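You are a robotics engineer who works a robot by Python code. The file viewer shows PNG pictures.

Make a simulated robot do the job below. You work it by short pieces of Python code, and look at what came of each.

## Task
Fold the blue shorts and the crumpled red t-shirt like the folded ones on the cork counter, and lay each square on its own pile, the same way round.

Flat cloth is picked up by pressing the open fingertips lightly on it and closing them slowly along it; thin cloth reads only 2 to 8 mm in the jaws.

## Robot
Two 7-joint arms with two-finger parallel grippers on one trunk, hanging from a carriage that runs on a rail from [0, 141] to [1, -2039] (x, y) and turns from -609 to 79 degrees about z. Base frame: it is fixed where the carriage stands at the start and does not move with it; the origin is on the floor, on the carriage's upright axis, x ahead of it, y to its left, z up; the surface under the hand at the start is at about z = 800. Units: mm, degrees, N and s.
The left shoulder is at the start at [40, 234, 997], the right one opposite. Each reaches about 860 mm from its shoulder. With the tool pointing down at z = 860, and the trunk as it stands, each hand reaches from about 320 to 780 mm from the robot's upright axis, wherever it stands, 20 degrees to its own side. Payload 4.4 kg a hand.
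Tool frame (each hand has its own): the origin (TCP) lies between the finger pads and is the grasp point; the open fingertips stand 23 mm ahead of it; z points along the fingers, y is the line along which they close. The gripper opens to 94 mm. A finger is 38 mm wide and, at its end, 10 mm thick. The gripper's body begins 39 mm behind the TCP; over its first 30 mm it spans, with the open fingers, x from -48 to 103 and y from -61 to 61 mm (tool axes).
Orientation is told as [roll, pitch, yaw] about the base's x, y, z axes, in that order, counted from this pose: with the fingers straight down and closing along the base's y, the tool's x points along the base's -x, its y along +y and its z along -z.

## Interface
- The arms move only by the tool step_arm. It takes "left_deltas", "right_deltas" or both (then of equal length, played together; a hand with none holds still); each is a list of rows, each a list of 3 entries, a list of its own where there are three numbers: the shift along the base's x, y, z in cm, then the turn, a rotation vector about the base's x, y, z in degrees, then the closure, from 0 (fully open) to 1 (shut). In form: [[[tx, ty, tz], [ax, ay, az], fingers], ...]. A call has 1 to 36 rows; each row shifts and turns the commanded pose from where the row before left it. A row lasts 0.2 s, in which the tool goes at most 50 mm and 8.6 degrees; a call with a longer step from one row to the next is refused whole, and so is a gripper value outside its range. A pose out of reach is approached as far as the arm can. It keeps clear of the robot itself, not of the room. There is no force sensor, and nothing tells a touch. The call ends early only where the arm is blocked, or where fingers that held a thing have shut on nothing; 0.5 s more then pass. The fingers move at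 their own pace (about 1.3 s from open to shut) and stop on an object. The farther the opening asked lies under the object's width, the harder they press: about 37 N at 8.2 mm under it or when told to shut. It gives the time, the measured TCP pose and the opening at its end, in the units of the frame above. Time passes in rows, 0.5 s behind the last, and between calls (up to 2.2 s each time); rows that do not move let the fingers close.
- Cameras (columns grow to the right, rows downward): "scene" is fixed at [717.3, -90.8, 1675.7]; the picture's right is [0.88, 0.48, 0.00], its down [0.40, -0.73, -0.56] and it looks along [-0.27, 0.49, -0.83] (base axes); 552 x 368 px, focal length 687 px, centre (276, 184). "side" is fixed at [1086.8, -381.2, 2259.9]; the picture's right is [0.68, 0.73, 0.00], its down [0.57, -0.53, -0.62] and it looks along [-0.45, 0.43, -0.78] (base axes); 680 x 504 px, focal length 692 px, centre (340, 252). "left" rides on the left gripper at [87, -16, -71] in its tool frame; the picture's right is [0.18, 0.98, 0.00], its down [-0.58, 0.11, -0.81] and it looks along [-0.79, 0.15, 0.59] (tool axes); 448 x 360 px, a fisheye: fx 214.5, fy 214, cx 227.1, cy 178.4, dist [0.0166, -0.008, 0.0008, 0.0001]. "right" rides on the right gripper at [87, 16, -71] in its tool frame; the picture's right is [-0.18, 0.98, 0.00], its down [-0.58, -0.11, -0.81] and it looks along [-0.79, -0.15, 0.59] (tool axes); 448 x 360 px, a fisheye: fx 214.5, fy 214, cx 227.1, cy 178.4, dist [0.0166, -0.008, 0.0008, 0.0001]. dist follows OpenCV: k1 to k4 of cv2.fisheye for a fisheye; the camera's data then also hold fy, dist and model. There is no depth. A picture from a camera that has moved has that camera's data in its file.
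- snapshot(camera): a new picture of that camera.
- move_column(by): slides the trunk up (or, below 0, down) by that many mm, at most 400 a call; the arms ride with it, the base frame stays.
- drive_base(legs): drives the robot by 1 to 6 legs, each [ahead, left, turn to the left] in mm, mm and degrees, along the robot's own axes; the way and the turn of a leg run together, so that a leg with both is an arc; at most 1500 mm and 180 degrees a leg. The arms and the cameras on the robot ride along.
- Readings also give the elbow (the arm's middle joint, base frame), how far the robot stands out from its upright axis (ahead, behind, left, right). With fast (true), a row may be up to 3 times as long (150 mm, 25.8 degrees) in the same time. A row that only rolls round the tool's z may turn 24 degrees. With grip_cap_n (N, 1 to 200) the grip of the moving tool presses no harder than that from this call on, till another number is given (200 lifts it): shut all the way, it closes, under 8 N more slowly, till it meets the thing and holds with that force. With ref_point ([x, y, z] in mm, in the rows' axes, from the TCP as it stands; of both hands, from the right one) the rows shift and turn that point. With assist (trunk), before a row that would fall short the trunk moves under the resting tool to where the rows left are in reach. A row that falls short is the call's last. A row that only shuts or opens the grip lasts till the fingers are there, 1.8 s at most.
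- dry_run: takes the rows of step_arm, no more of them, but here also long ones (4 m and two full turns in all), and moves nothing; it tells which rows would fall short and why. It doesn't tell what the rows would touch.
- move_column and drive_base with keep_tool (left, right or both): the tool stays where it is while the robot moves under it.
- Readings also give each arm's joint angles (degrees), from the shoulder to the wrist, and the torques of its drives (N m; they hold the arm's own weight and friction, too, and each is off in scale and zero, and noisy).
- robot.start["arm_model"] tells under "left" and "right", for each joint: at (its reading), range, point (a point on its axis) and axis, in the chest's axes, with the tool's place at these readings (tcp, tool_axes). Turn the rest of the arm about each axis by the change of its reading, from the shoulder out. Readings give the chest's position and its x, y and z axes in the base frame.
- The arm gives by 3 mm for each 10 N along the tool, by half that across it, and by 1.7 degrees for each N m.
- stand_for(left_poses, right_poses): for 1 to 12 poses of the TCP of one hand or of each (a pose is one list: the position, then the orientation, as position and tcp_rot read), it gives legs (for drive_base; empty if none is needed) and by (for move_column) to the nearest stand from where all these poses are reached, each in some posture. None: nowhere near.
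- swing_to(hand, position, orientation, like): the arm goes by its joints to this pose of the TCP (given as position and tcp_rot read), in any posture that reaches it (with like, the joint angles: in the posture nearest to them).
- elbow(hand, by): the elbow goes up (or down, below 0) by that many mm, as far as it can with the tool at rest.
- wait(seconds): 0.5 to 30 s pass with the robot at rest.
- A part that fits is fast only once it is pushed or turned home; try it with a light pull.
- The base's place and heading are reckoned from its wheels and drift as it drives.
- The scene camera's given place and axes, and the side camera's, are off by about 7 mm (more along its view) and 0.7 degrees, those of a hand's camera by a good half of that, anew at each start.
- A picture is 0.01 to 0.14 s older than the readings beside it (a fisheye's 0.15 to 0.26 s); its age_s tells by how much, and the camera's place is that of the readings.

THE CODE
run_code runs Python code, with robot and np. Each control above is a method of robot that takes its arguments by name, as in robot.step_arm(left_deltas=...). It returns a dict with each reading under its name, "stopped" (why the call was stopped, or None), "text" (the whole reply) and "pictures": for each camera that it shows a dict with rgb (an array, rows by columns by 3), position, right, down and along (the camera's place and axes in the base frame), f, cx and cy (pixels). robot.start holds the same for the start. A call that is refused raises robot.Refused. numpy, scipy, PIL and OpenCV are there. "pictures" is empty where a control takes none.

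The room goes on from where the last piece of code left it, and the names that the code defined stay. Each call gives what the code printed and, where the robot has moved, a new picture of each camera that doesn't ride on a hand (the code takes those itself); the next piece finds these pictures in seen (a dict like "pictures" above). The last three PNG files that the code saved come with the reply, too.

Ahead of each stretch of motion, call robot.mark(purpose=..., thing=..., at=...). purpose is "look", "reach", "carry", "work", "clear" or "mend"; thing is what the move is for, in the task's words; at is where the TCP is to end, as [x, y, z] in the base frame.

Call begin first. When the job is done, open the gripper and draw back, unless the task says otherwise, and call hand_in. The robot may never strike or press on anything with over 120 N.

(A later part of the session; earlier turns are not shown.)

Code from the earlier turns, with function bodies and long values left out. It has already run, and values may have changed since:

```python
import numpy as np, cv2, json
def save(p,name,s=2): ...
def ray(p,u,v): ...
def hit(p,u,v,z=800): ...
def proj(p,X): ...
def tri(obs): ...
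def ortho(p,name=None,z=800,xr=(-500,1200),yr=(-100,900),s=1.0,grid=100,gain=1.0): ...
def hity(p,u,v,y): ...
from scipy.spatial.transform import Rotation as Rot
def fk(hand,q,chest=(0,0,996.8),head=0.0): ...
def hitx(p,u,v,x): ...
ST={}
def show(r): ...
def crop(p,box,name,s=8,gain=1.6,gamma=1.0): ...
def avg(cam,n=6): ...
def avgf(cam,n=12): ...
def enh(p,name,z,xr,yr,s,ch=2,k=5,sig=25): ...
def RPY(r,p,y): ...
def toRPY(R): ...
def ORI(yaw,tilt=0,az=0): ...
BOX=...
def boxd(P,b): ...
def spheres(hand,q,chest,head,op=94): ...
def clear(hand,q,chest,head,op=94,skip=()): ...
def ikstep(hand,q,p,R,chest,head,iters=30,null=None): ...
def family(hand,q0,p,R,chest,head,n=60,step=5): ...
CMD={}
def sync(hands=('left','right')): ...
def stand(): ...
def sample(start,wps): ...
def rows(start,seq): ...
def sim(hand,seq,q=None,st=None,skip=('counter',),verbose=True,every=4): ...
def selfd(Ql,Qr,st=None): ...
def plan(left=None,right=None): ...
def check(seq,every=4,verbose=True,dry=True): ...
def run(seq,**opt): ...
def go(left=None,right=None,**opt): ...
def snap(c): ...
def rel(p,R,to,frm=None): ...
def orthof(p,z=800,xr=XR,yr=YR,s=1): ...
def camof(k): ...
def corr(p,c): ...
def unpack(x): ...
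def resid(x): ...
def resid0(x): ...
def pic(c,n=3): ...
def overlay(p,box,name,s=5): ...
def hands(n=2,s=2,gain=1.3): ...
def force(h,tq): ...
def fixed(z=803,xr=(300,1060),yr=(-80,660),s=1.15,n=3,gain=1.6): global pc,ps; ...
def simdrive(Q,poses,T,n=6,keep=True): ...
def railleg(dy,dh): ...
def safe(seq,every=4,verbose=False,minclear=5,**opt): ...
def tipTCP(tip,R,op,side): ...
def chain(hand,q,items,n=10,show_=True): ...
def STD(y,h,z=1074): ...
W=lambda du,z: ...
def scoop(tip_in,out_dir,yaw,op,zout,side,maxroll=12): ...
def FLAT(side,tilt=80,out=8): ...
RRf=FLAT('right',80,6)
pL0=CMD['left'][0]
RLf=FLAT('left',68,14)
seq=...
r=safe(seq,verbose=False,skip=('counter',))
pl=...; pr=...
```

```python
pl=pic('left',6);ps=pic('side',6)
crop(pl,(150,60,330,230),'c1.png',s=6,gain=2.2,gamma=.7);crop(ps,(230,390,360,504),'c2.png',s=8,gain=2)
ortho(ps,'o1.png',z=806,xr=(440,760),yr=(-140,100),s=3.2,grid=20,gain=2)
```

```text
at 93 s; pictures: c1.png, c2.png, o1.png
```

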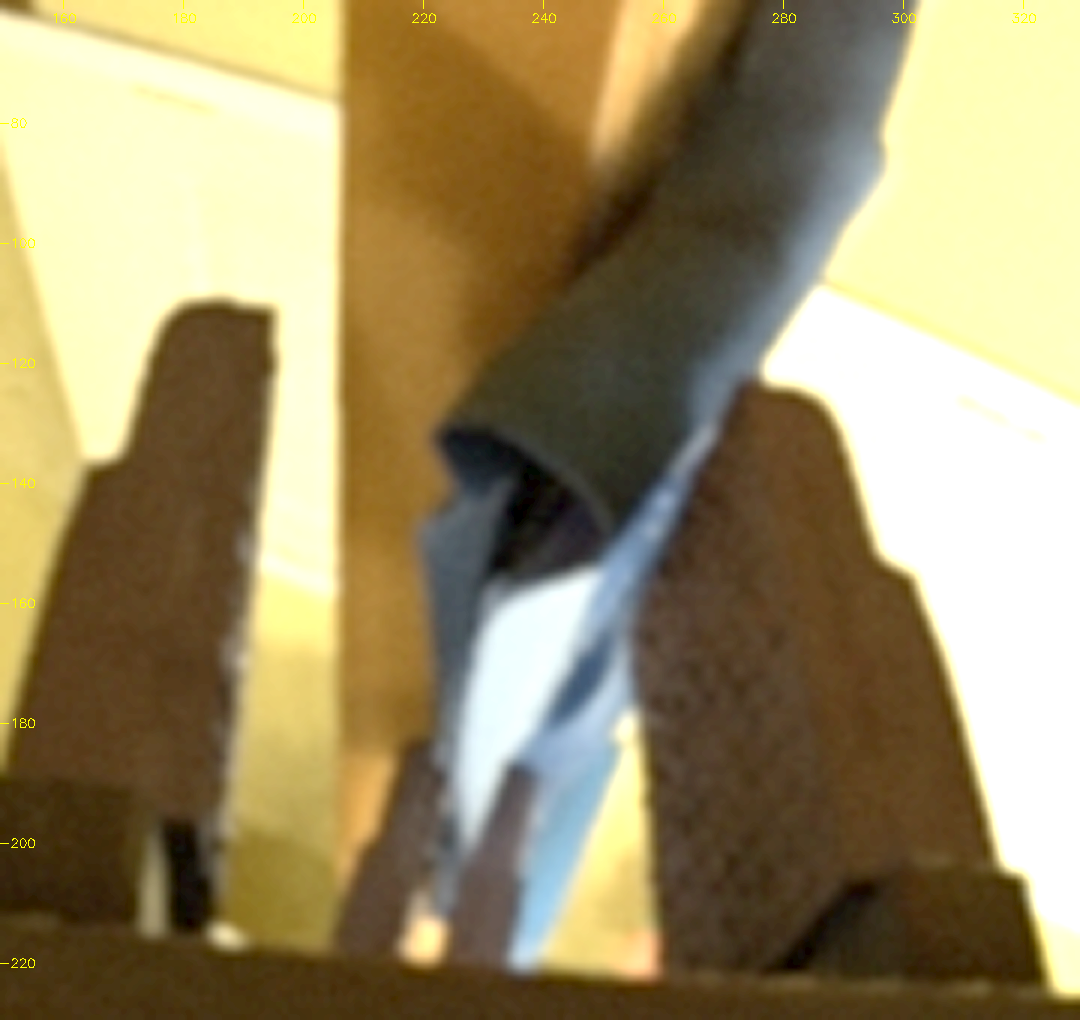

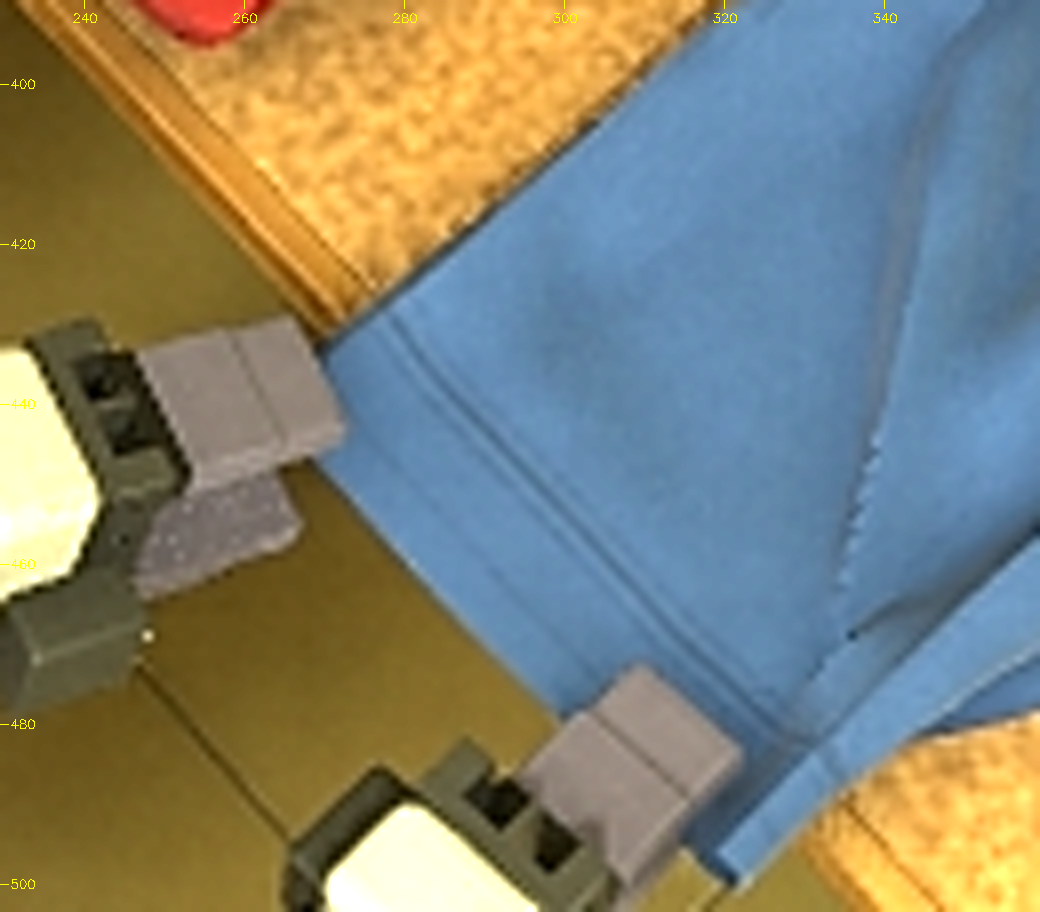

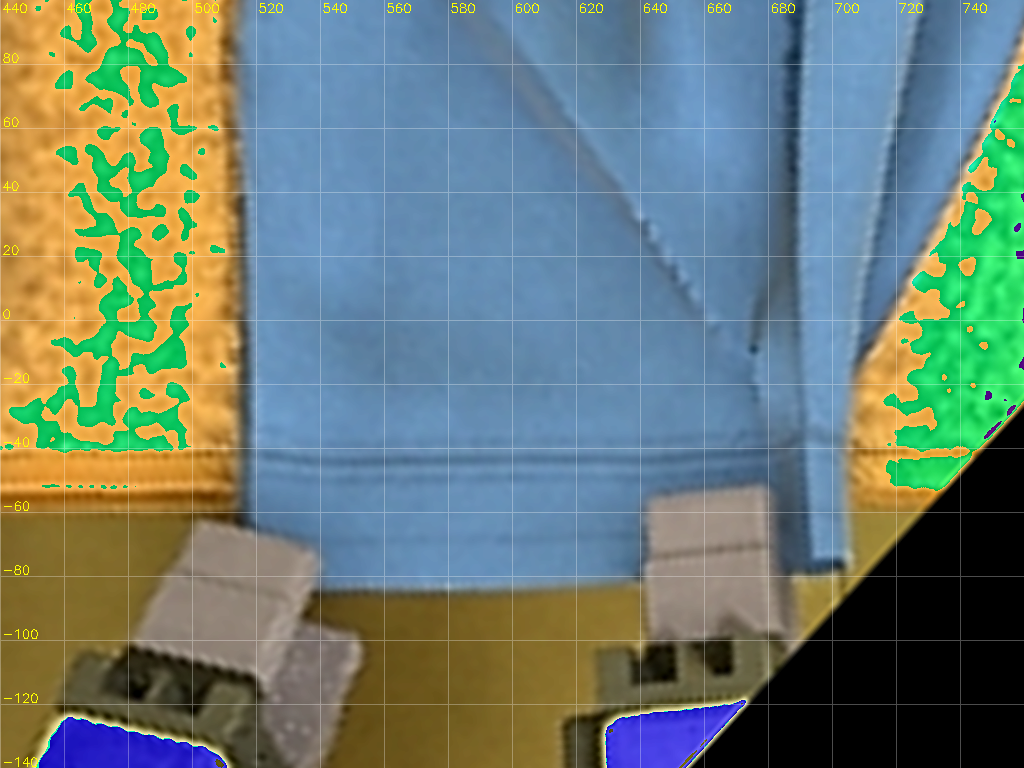

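```python
robot.mark(purpose='reach',thing='the blue shorts',at=[531,-79,816])
r=safe(plan(left=[(4,[531,-79,814],None,32),(3,[531,-79,817],None,0),(1,None,None,0)],right=[(4,[664,-79.5,808],None,0)]))
if r: pl,pr=hands(3)
```

```text
left worst ((74, 'redpile', 'cam'), 3)
right worst ((170, 'cab', 'sh'), 0)
arm-arm (49, 3, 'bodyb', 'bodyb')
every row is in reach
t 95.4 stopped None
left [531.  -79.1 817.1] [ 68.1   0.1 -14.2] open 4.9 q [  85.  -18. -122.   61.   44. -102.   38.] elbow [260.0, -55.0, 1030.0]
right [663.8 -78.4 808.2] [-8.00e+01  1.00e-01 -1.74e+02] open 5.3 q [ 56.  32. -65.  62. -32.  35.  -2.] elbow [500.0, -503.1, 902.0]
base [1.8, -357.9, 35.2] chest [0.6, -355.2, 1077.1]
left off cmd [ 0.  -0.1  0.1] torq [19.38, -1.44, 5.31, -1.99, -0.65, -0.52, 0.01]
right off cmd [-0.2  1.1  0.2] torq [18.86, 3.97, 5.19, 1.86, 0.35, 0.12, 0.01]
at 95 s; pictures: scene, side, hands.png
```

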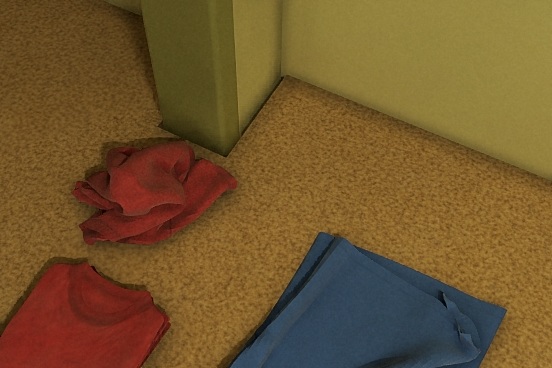

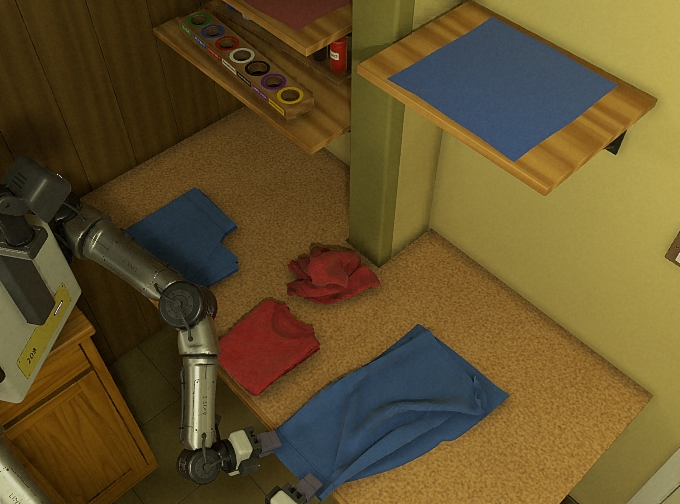

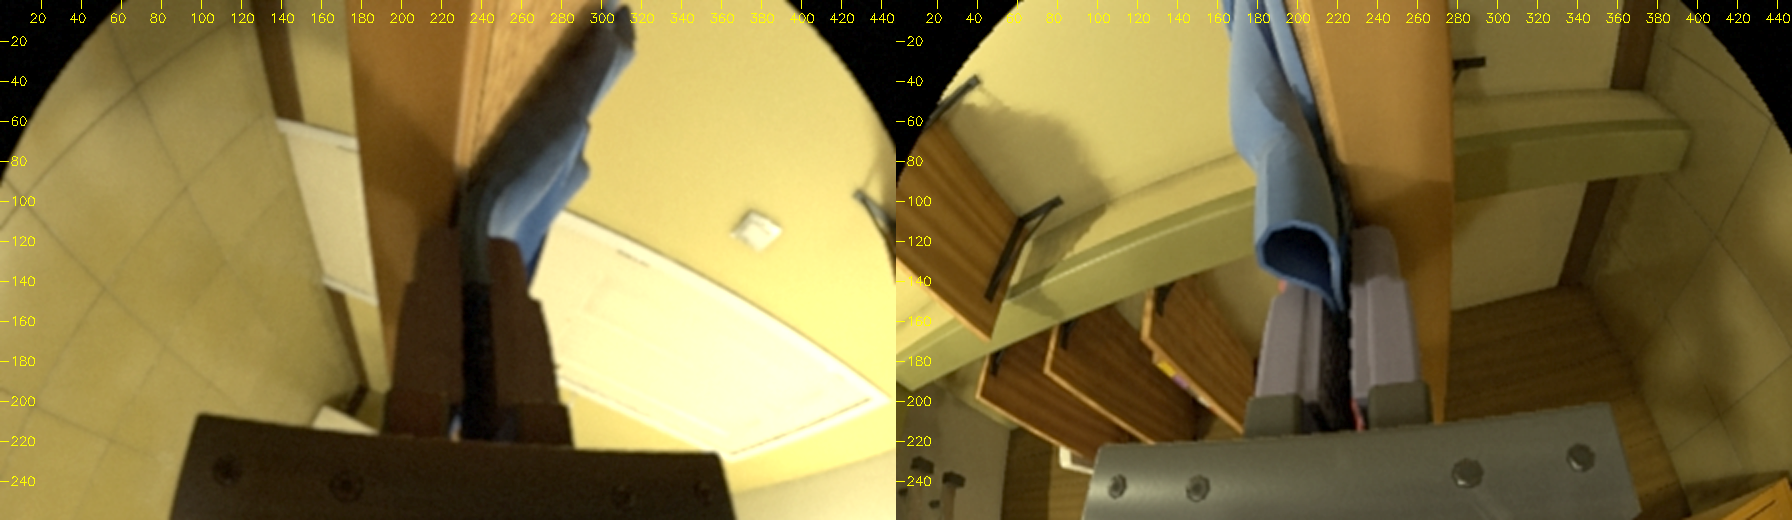

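```python
RX=lambda a:Rot.from_euler('x',a,degrees=True).as_matrix()
tl=CMD['left'][0]+RLf[:,2]*23;tr=CMD['right'][0]+RRf[:,2]*23;print(tl,tr)
def pair(xl,xr,y,z,tilt):
    "finger ends at (xl,y,z),(xr,y,z); tilt>0: wrists toward -y"
    Rl=RX(tilt-68)@RLf;Rr=RX(tilt-80)@RRf
    return (np.array([xl,y,z])-Rl[:,2]*23,Rl),(np.array([xr,y,z])-Rr[:,2]*23,Rr)
def both(items,op=0):
    L=[];R_=[]
    for it in items:
        a,b=pair(*it[1:6]);o=it[6] if len(it)>6 else op;L.append((it[0],a[0],a[1],o));R_.append((it[0],b[0],b[1],o))
    return plan(left=L,right=R_)
seq=both([(4,536,661.5,-52,860,62),(9,536,661.5,-15,1040,35)])
robot.mark(purpose='work',thing='the blue shorts',at=[531,120,1290])
r=safe(seq,verbose=True)
Q={h:[np.array(ST[h+'_joint angles'])] for h in('left','right')}
for T in[STD(-215,35.2),STD(-215,35.2,1190),STD(-215,35.2,1300)]:
    print([clear(h,Q[h][0],*T)[:2] for h in Q])
```

```text
[536.15903974 -58.30822177 808.38404835] [661.63236986 -56.97350392 804.00609191]
  left 3 [531. -72. 871.] [  91.  -13. -116.   68.   49. -102.   36.] el [ 255.  -25. 1070.] err 0 0 [(81, 'redpile', 'cam'), (151, 'cab', 'sh')]
  left 7 [531. -51. 964.] [  99.   -5. -104.   74.   57. -101.   31.] el [ 235.   18. 1127.] err 0 0 [(147, 'redpile', 'cam'), (151, 'cab', 'sh')]
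  left 11 [ 531.  -30. 1050.] [ 104.   -0.  -95.   72.   67. -100.   23.] el [ 214.   42. 1166.] err 0 0 [(151, 'cab', 'sh'), (214, 'bluepile', 'sh')]
  left 12 [ 531.  -28. 1058.] [104.   0. -93.  71.  68. -99.  22.] el [ 211.   45. 1168.] err 0 0 [(151, 'cab', 'sh'), (214, 'bluepile', 'sh')]
left worst ((73, 'redpile', 'cam'), 0)
  right 3 [664. -72. 871.] [ 78.  36. -91.  69. -44.  31.  30.] el [ 538. -502. 1011.] err 0 0 [(170, 'cab', 'sh'), (218, 'redpile', 'bodyb')]
  right 7 [664. -52. 966.] [  96.   31. -103.   67.  -49.   41.   49.] el [ 539. -468. 1104.] err 0 0 [(170, 'cab', 'sh'), (258, 'redpile', 'bodyb')]
  right 11 [ 664.  -30. 1050.] [ 106.   22. -106.   54.  -48.   60.   56.] el [ 517. -412. 1165.] err 0 0 [(170, 'cab', 'sh'), (319, 'redpile', 'body')]
  right 12 [ 664.  -28. 1059.] [ 107.   19. -107.   50.  -48.   64.   56.] el [ 510. -399. 1172.] err 0 0 [(170, 'cab', 'sh'), (327, 'redpile', 'body')]
right worst ((170, 'cab', 'sh'), 0)
arm-arm (47, 3, 'bodyb', 'bodyb')
every row is in reach
t 98.5 stopped None
left [ 529.9  -28.1 1058.6] [ 35.7  -7.5 -12. ] open 4.9 q [ 104.    0.  -92.   71.   68. -100.   22.] elbow [211.0, 46.0, 1166.0]
right [ 663.1  -27.4 1058.1] [ -35.1   -4.2 -175.7] open 5.3 q [ 107.   19. -108.   50.  -48.   64.   56.] elbow [509.0, -398.0, 1172.0]
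base [1.8, -357.8, 35.2] chest [0.1, -355.6, 1077.2]
left off cmd [-0.9 -0.4  0.1] torq [22.02, 1.43, 7.33, -2.13, -0.72, -0.03, 0.01]
right off cmd [-0.8  0.7 -0.7] torq [24.46, -0.7, 6.56, -4.1, 0.49, -0.32, -0.02]
[[(94, 'shelfL', 'elbow'), (182, 'bluepile', 'sh')], [(167, 'cab', 'sh'), (256, 'counter', 'body')]]
[[(89, 'shelfL', 'elbow'), (126, 'shelfU', 'elbow')], [(278, 'cab', 'sh'), (283, 'shelfR', 'body')]]
[[(68, 'shelfU', 'elbow'), (107, 'shelfL', 'elbow')], [(183, 'scenecam', 'wrist'), (216, 'shelfR', 'fing')]]
at 99 s; pictures: scene, side
```

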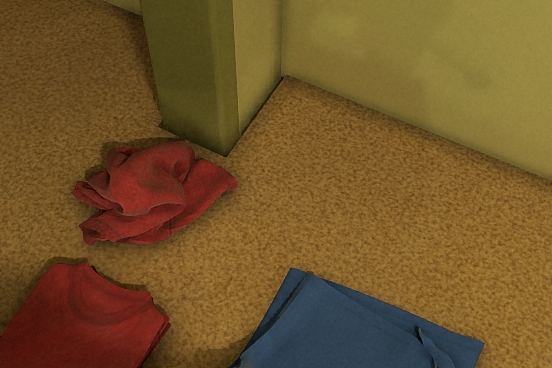

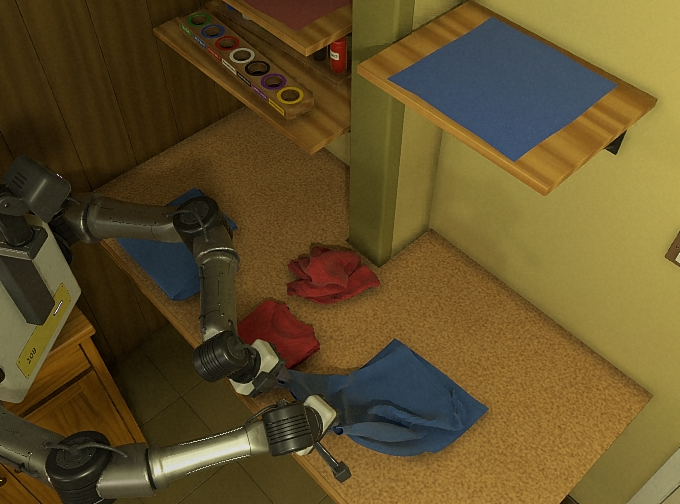

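```python
r=show(robot.drive_base(legs=[railleg(125,0)]))
r=show(robot.move_column(by=205));sync()
pl,pr=hands(3);ps=pic('side',4);pc=pic('scene',4)
crop(ps,(230,240,560,480),'c1.png',s=4.5,gain=1.9);crop(pc,(150,120,552,368),'c2.png',s=3.5,gain=2.0)
```

```text
t 100.8 stopped None
left [ 531.4   94.7 1058.2] [ 35.7  -7.5 -12.1] open 4.9 q [ 104.    0.  -92.   71.   68. -100.   22.] elbow [212.0, 169.0, 1166.0]
right [ 664.    95.2 1057.8] [ -35.2   -4.2 -175.8] open 5.3 q [ 107.   19. -108.   50.  -48.   64.   56.] elbow [510.0, -275.0, 1172.0]
base [-1.0, -233.6, 34.9] chest [0.5, -231.8, 1077.2]
t 104.2 stopped None
left [ 531.7   95.4 1262.7] [ 35.8  -7.5 -12.1] open 4.9 q [ 104.    0.  -92.   71.   68. -100.   22.] elbow [213.0, 169.0, 1371.0]
right [ 663.6   96.1 1261.5] [ -35.1   -4.2 -175.8] open 5.3 q [ 106.   19. -107.   50.  -48.   63.   56.] elbow [510.0, -275.0, 1376.0]
base [-1.0, -233.2, 34.9] chest [0.6, -231.2, 1282.0]
at 106 s; pictures: scene, side, hands.png, c1.png, c2.png
```

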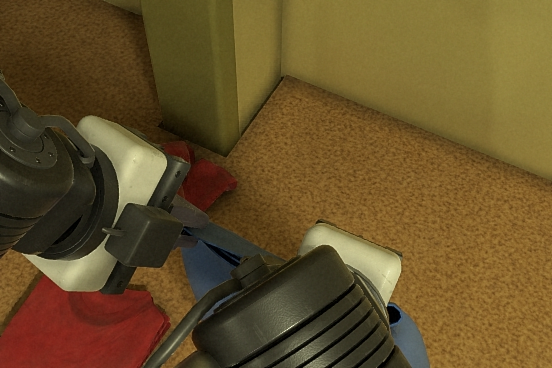

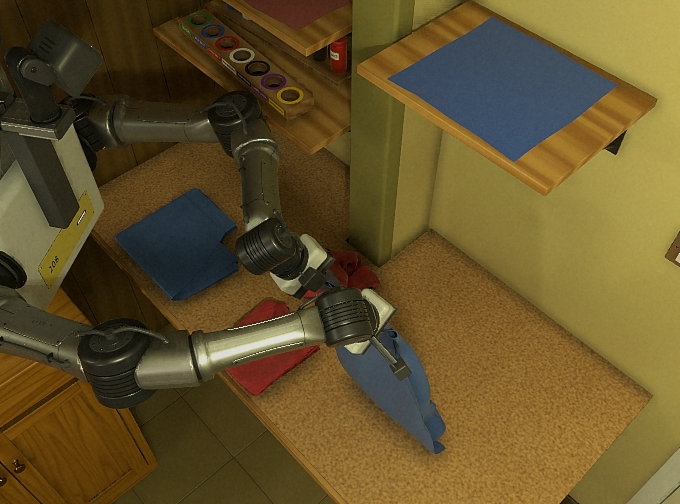

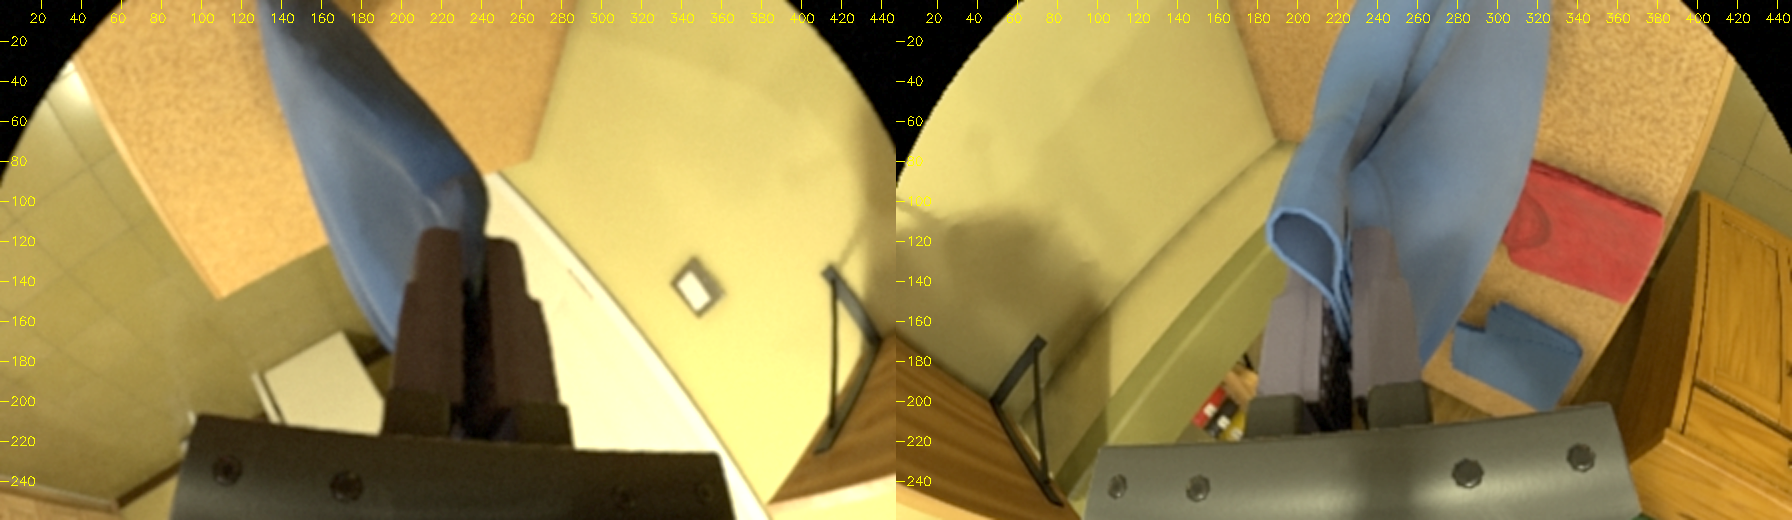

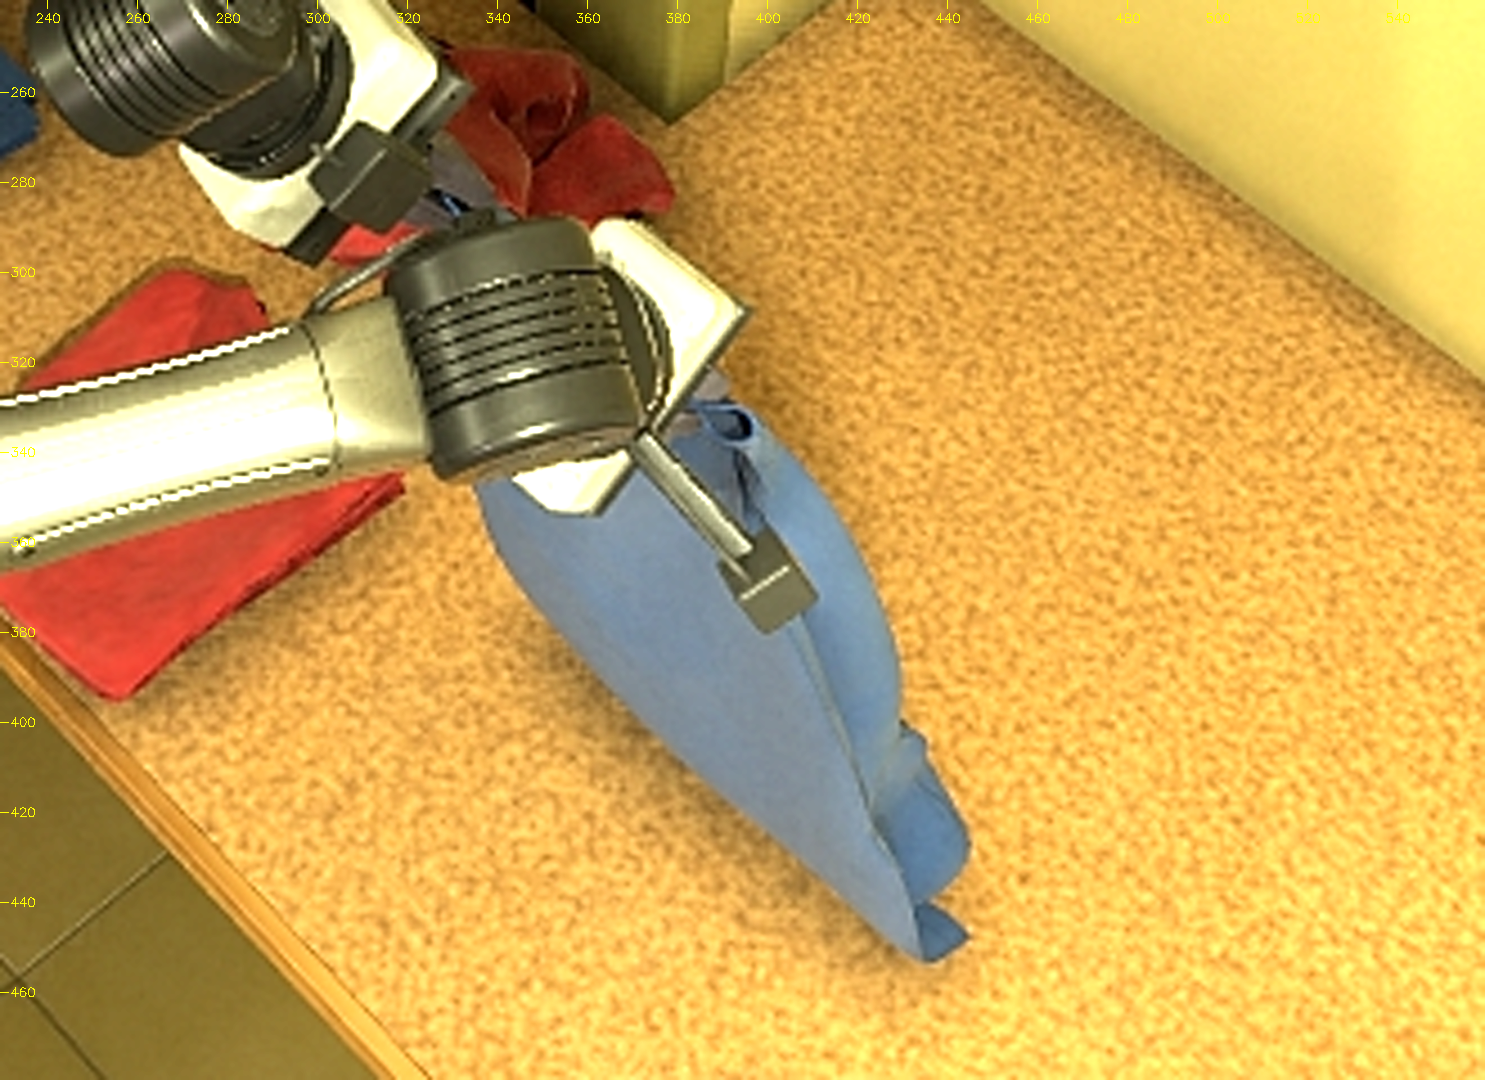

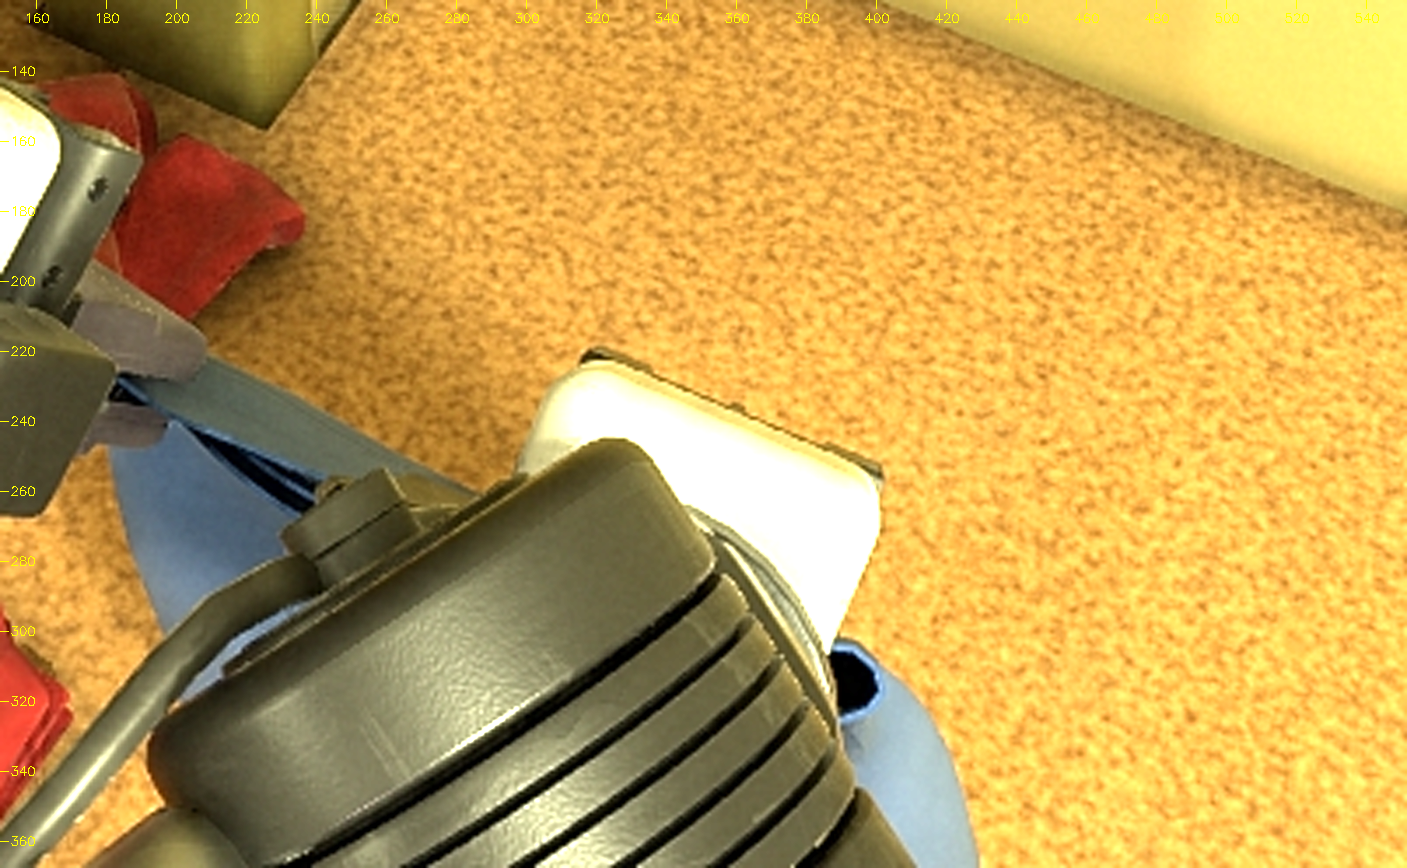

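```python
print(hit(ps,444,447,802).round(),hit(ps,434,452,803).round())
def chain2(items,q=None,n=8):
    out={}
    for i,h in enumerate(('left','right')):
        print(h);out[h]=chain(h,q[h] if q else ST[h+'_joint angles'],[(it[i][0],it[i][1],it[2]) for it in items],n)
    for a,b,it in zip(out['left'],out['right'],items): selfd([a],[b],it[2])
    return out
S0=stand();S1=(S0[0]*[1,1,0]+[0,0,1040],S0[1]);S2=STD(-231,46,1040);S3=STD(-70,46,1040)
PP=lambda y,z,t:pair(536,661.5,y,z,t)
o=chain2([(*PP(108,1244,35),S0),(*PP(-95,1060,8),S0),(*PP(-95,1060,8),S1),(*PP(-70,990,-20),S1),(*PP(-70,990,-20),S2),(*PP(91,990,-20),S3),(*PP(150,900,-32),S3),(*PP(172,822,-40),S3)])
```

```text
[799. 200. 802.] [792. 175. 803.]
left
  start [ 104.    0.  -92.   71.   68. -100.   22.] 0 0
   [ 531.  -98. 1082.] [ 84. -12. -89.  71.  69. -86.  42.] el [ 253.  102. 1243.] err 0 (97, 'shelfU', 'elbow')
   [ 531.  -98. 1082.] [ 105.  -15.  -74.   60.   82. -102.   34.] el [ 249.   74. 1139.] err 0 (148, 'bluepile', 'sh')
   [ 531.  -62. 1011.] [ 88.  -4. -66.  71.  88. -89.  36.] el [ 234.  152. 1042.] err 0 (126, 'redpile', 'elbow')
   [ 531.  -62. 1011.] [ 91. -19. -67.  56.  89. -88.  26.] el [ 205.  106. 1057.] err 0 (128, 'redpile', 'elbow')
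   [ 531.   99. 1011.] [ 91. -19. -67.  56.  89. -88.  26.] el [ 205.  267. 1057.] err 0 (58, 'shelfL', 'elbow')
   [531. 162. 919.] [ 78. -12. -65.  56.  91. -82.  16.] el [181. 306. 980.] err 0 (63, 'shelfL', 'elbow')
   [531. 187. 839.] [ 70. -11. -64.  49.  94. -79.   5.] el [169. 304. 931.] err 0 (34, 'redpile', 'cam')
right
  start [ 107.   19. -107.   50.  -48.   63.   56.] 0 0
   [ 664.  -98. 1083.] [ 106.   38. -125.   78.  -62.   64.   63.] el [ 538. -394. 1351.] err 0 (210, 'scenecam', 'wrist')
   [ 664.  -98. 1083.] [ 124.   34. -120.   68.  -52.   89.   61.] el [ 504. -393. 1210.] err 0 (136, 'cab', 'sh')
   [ 664.  -62. 1011.] [ 116.   17. -128.   52.  -57.  104.   59.] el [ 494. -275. 1180.] err 0 (136, 'cab', 'sh')
   [ 664.  -62. 1011.] [ 123.   34. -133.   68.  -59.  102.   67.] el [ 531. -295. 1197.] err 0 (137, 'cab', 'sh')
   [ 664.   99. 1011.] [ 123.   34. -133.   68.  -59.  102.   67.] el [ 531. -134. 1197.] err 0 (144, 'cab', 'sh')
   [664. 162. 919.] [ 107.   20. -135.   49.  -59.  105.   64.] el [ 515.  -25. 1127.] err 0 (148, 'cab', 'sh')
   [664. 187. 840.] [  93.    8. -138.   26.  -62.  110.   56.] el [ 481.   41. 1033.] err 0 (134, 'redpile', 'elbow')
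arm-arm (47, 0, 'bodyb', 'bodyb')
arm-arm (47, 0, 'bodyb', 'bodyb')
arm-arm (47, 0, 'bodyb', 'bodyb')
arm-arm (47, 0, 'bodyb', 'bodyb')
arm-arm (47, 0, 'bodyb', 'bodyb')
arm-arm (47, 0, 'bodyb', 'bodyb')
arm-arm (47, 0, 'bodyb', 'bodyb')
arm-arm (47, 0, 'bodyb', 'bodyb')
at 106 s; pictures: none, as the robot has not moved
```

```python
seq=both([(5,536,661.5,35,1238,28),(7,536,661.5,-55,1135,16)])
robot.mark(purpose='work',thing='the blue shorts',at=[531,-60,1157])
r=safe(seq)
pl,pr=hands(3);fixed(z=805,xr=(420,980),yr=(-160,400),s=1.5,n=4);crop(ps,(230,280,560,504),'c1.png',s=4.5,gain=1.9)
```

```text
left worst ((92, 'shelfU', 'elbow'), 0)
right worst ((184, 'scenecam', 'wrist'), 4)
arm-arm (47, 1, 'bodyb', 'bodyb')
every row is in reach
t 108.4 stopped None
left [ 530.6  -61.5 1157.4] [ 16.7 -11.   -8.7] open 4.9 q [ 92. -10. -88.  72.  71. -94.  39.] elbow [250.0, 114.0, 1295.0]
right [ 664.1  -61.4 1157.9] [ -16.2   -5.2 -177.2] open 5.3 q [ 110.   37. -120.   76.  -57.   65.   62.] elbow [533.0, -391.0, 1374.0]
base [-1.0, -233.2, 34.9] chest [0.6, -231.1, 1281.7]
left off cmd [-0.2 -0.6  0.8] torq [20.38, 1.07, 8.41, 0.26, -0.35, 0.0, 0.06]
right off cmd [ 0.2 -0.1  0.9] torq [22.31, -2.7, 7.77, -4.0, 0.35, -0.08, 0.02]
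at 109 s; pictures: scene, side, hands.png, o1.png, c1.png
```

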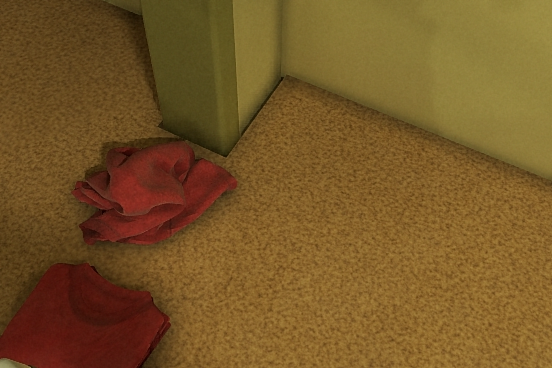

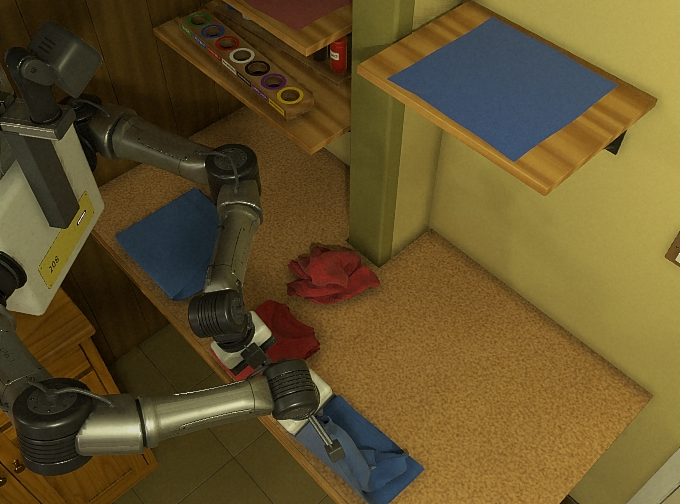

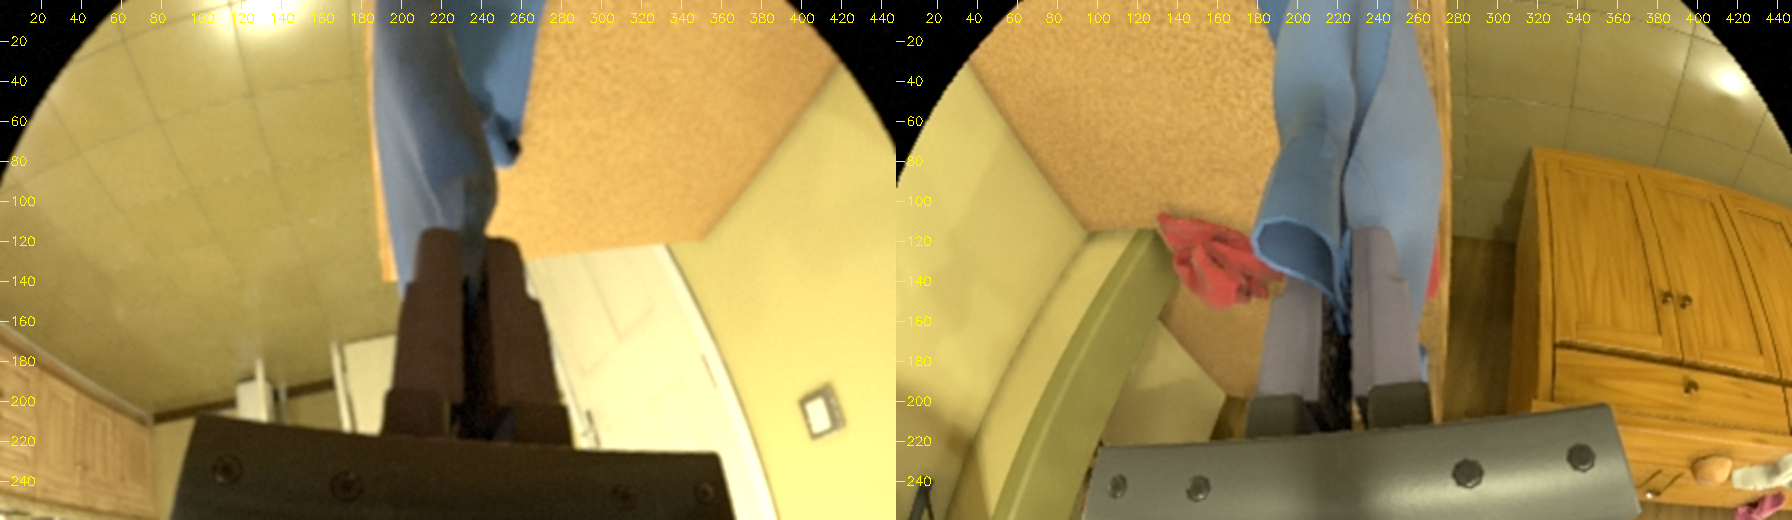

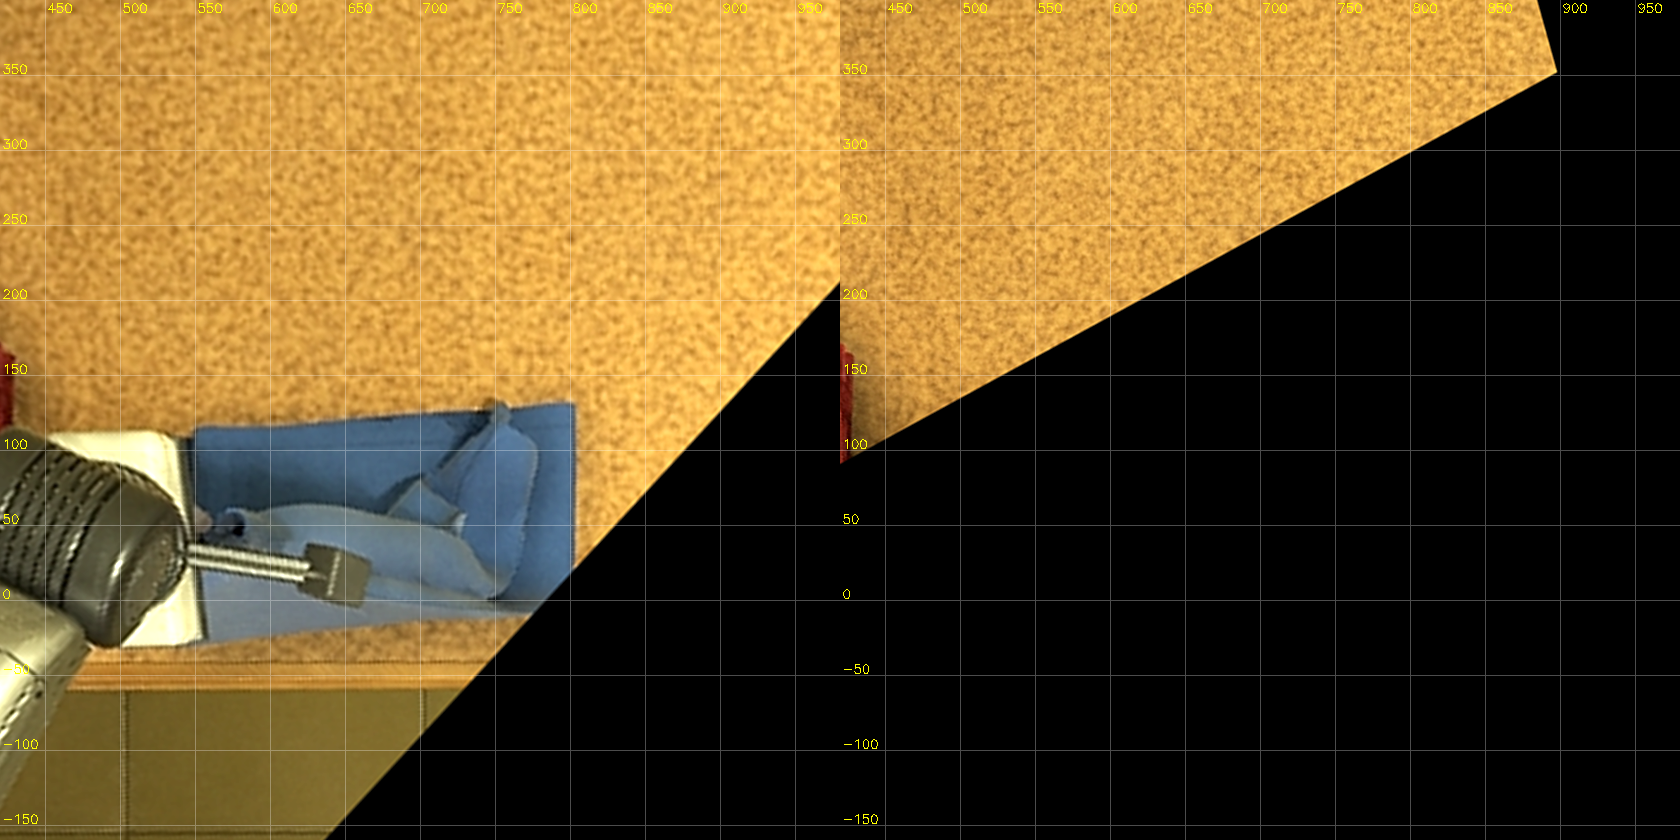

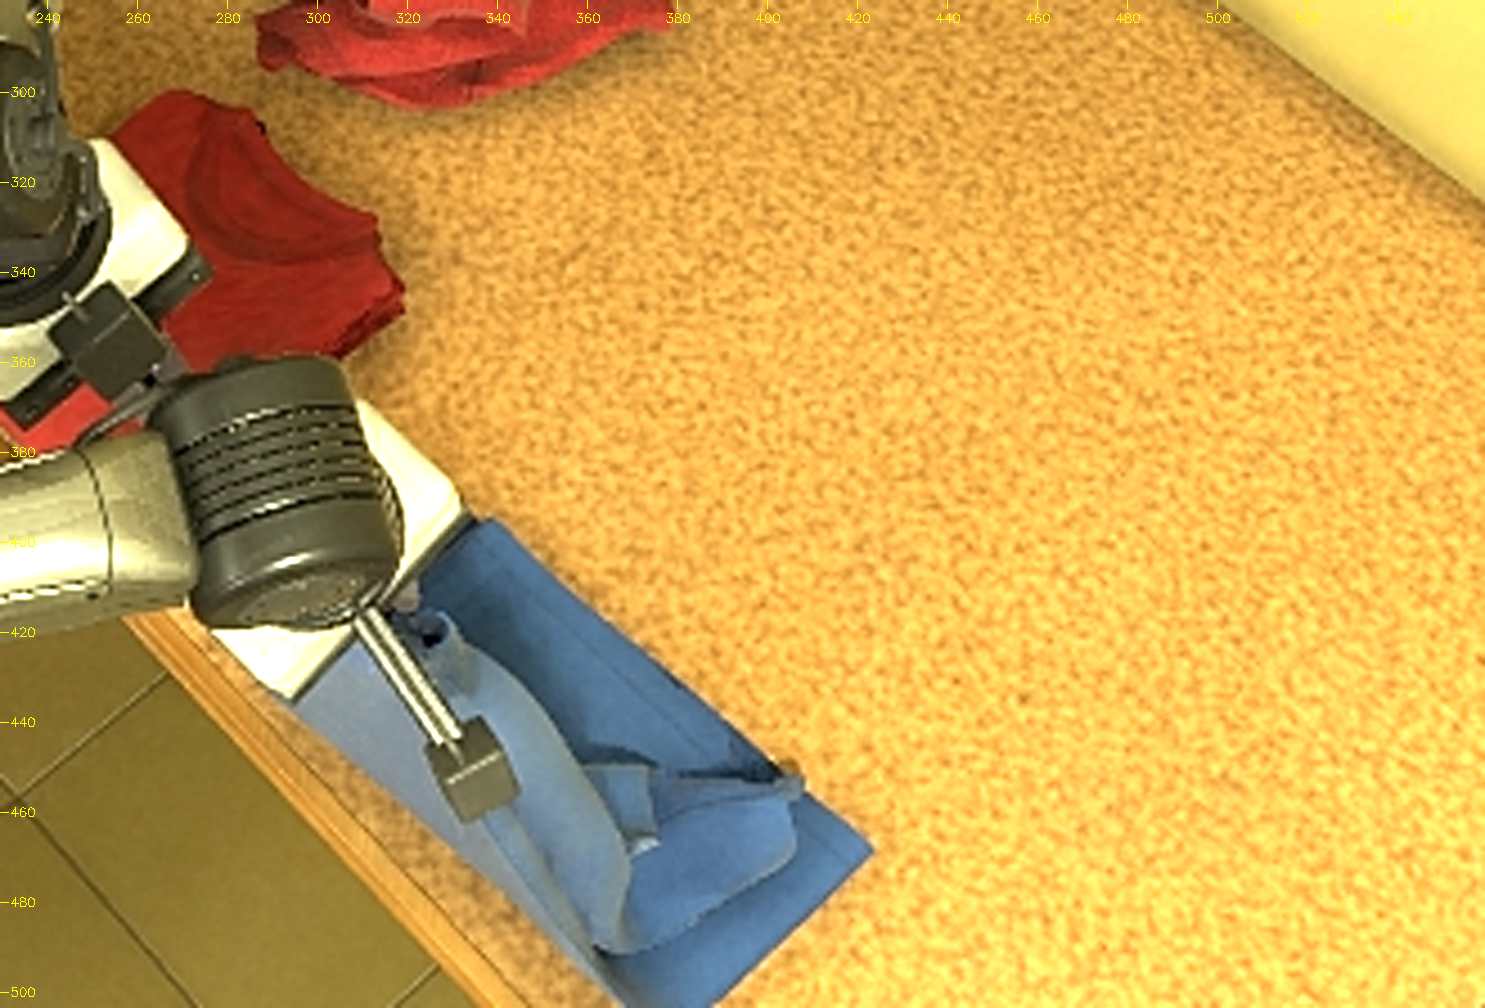

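```python
print(BOX)
print(CMD)
a=pic('side',4); b=pic('scene',4)
save(a['rgb'],'side.png') if False else None
```

```text
{'pillar': ([215, 450, 0], [345, 660, 2500]), 'wall': ([-500, 648, 0], [1500, 900, 2500]), 'wall2': ([-700, -2500, 0], [-413, 900, 2500]), 'shelfL': ([-420, 338, 1178], [222, 660, 1290]), 'shelfU': ([-420, 305, 1440], [262, 660, 1510]), 'shelfR': ([352, 338, 1472], [775, 660, 1502]), 'brk1': ([370, 560, 1350], [400, 660, 1480]), 'brk2': ([730, 560, 1350], [760, 660, 1480]), 'counter': ([-420, -52, 765], [1045, 660, 799]), 'cab': ([-420, -1500, 0], [45, -198, 862]), 'redpile': ([230, -35, 800], [430, 190, 835]), 'bluepile': ([-230, -15, 800], [105, 270, 820]), 'scenecam': ([677, -131, 1636], [757, -51, 1716]), 'brk1b': ([370, 440, 1410], [400, 660, 1480]), 'brk2b': ([730, 440, 1410], [760, 660, 1480])}
{'left': [array([ 530.84096026,  -60.94966816, 1156.60985326]), array([[-0.97029573,  0.09062554,  0.22430608],
       [ 0.14894199,  0.95441097,  0.25868122],
       [-0.19063706,  0.28440588, -0.93955884]]), np.float64(0.0)], 'right': [array([ 663.86763014,  -61.28526511, 1156.99749463]), array([[ 0.9945219 ,  0.01815118, -0.10294044],
       [ 0.04582226, -0.96084469,  0.2732724 ],
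       [-0.09394956, -0.27649235, -0.95641281]]), np.float64(0.0)]}
at 109 s; pictures: none, as the robot has not moved
```

```python
fixed(803,(400,950),(-150,400),1.5,4)
crop(ps,(0,0,680,504),'side.png',s=2,gain=1.4)
crop(pc,(0,0,552,368),'scene.png',s=2,gain=1.4)
```

```text
at 109 s; pictures: o1.png, side.png, scene.png
```

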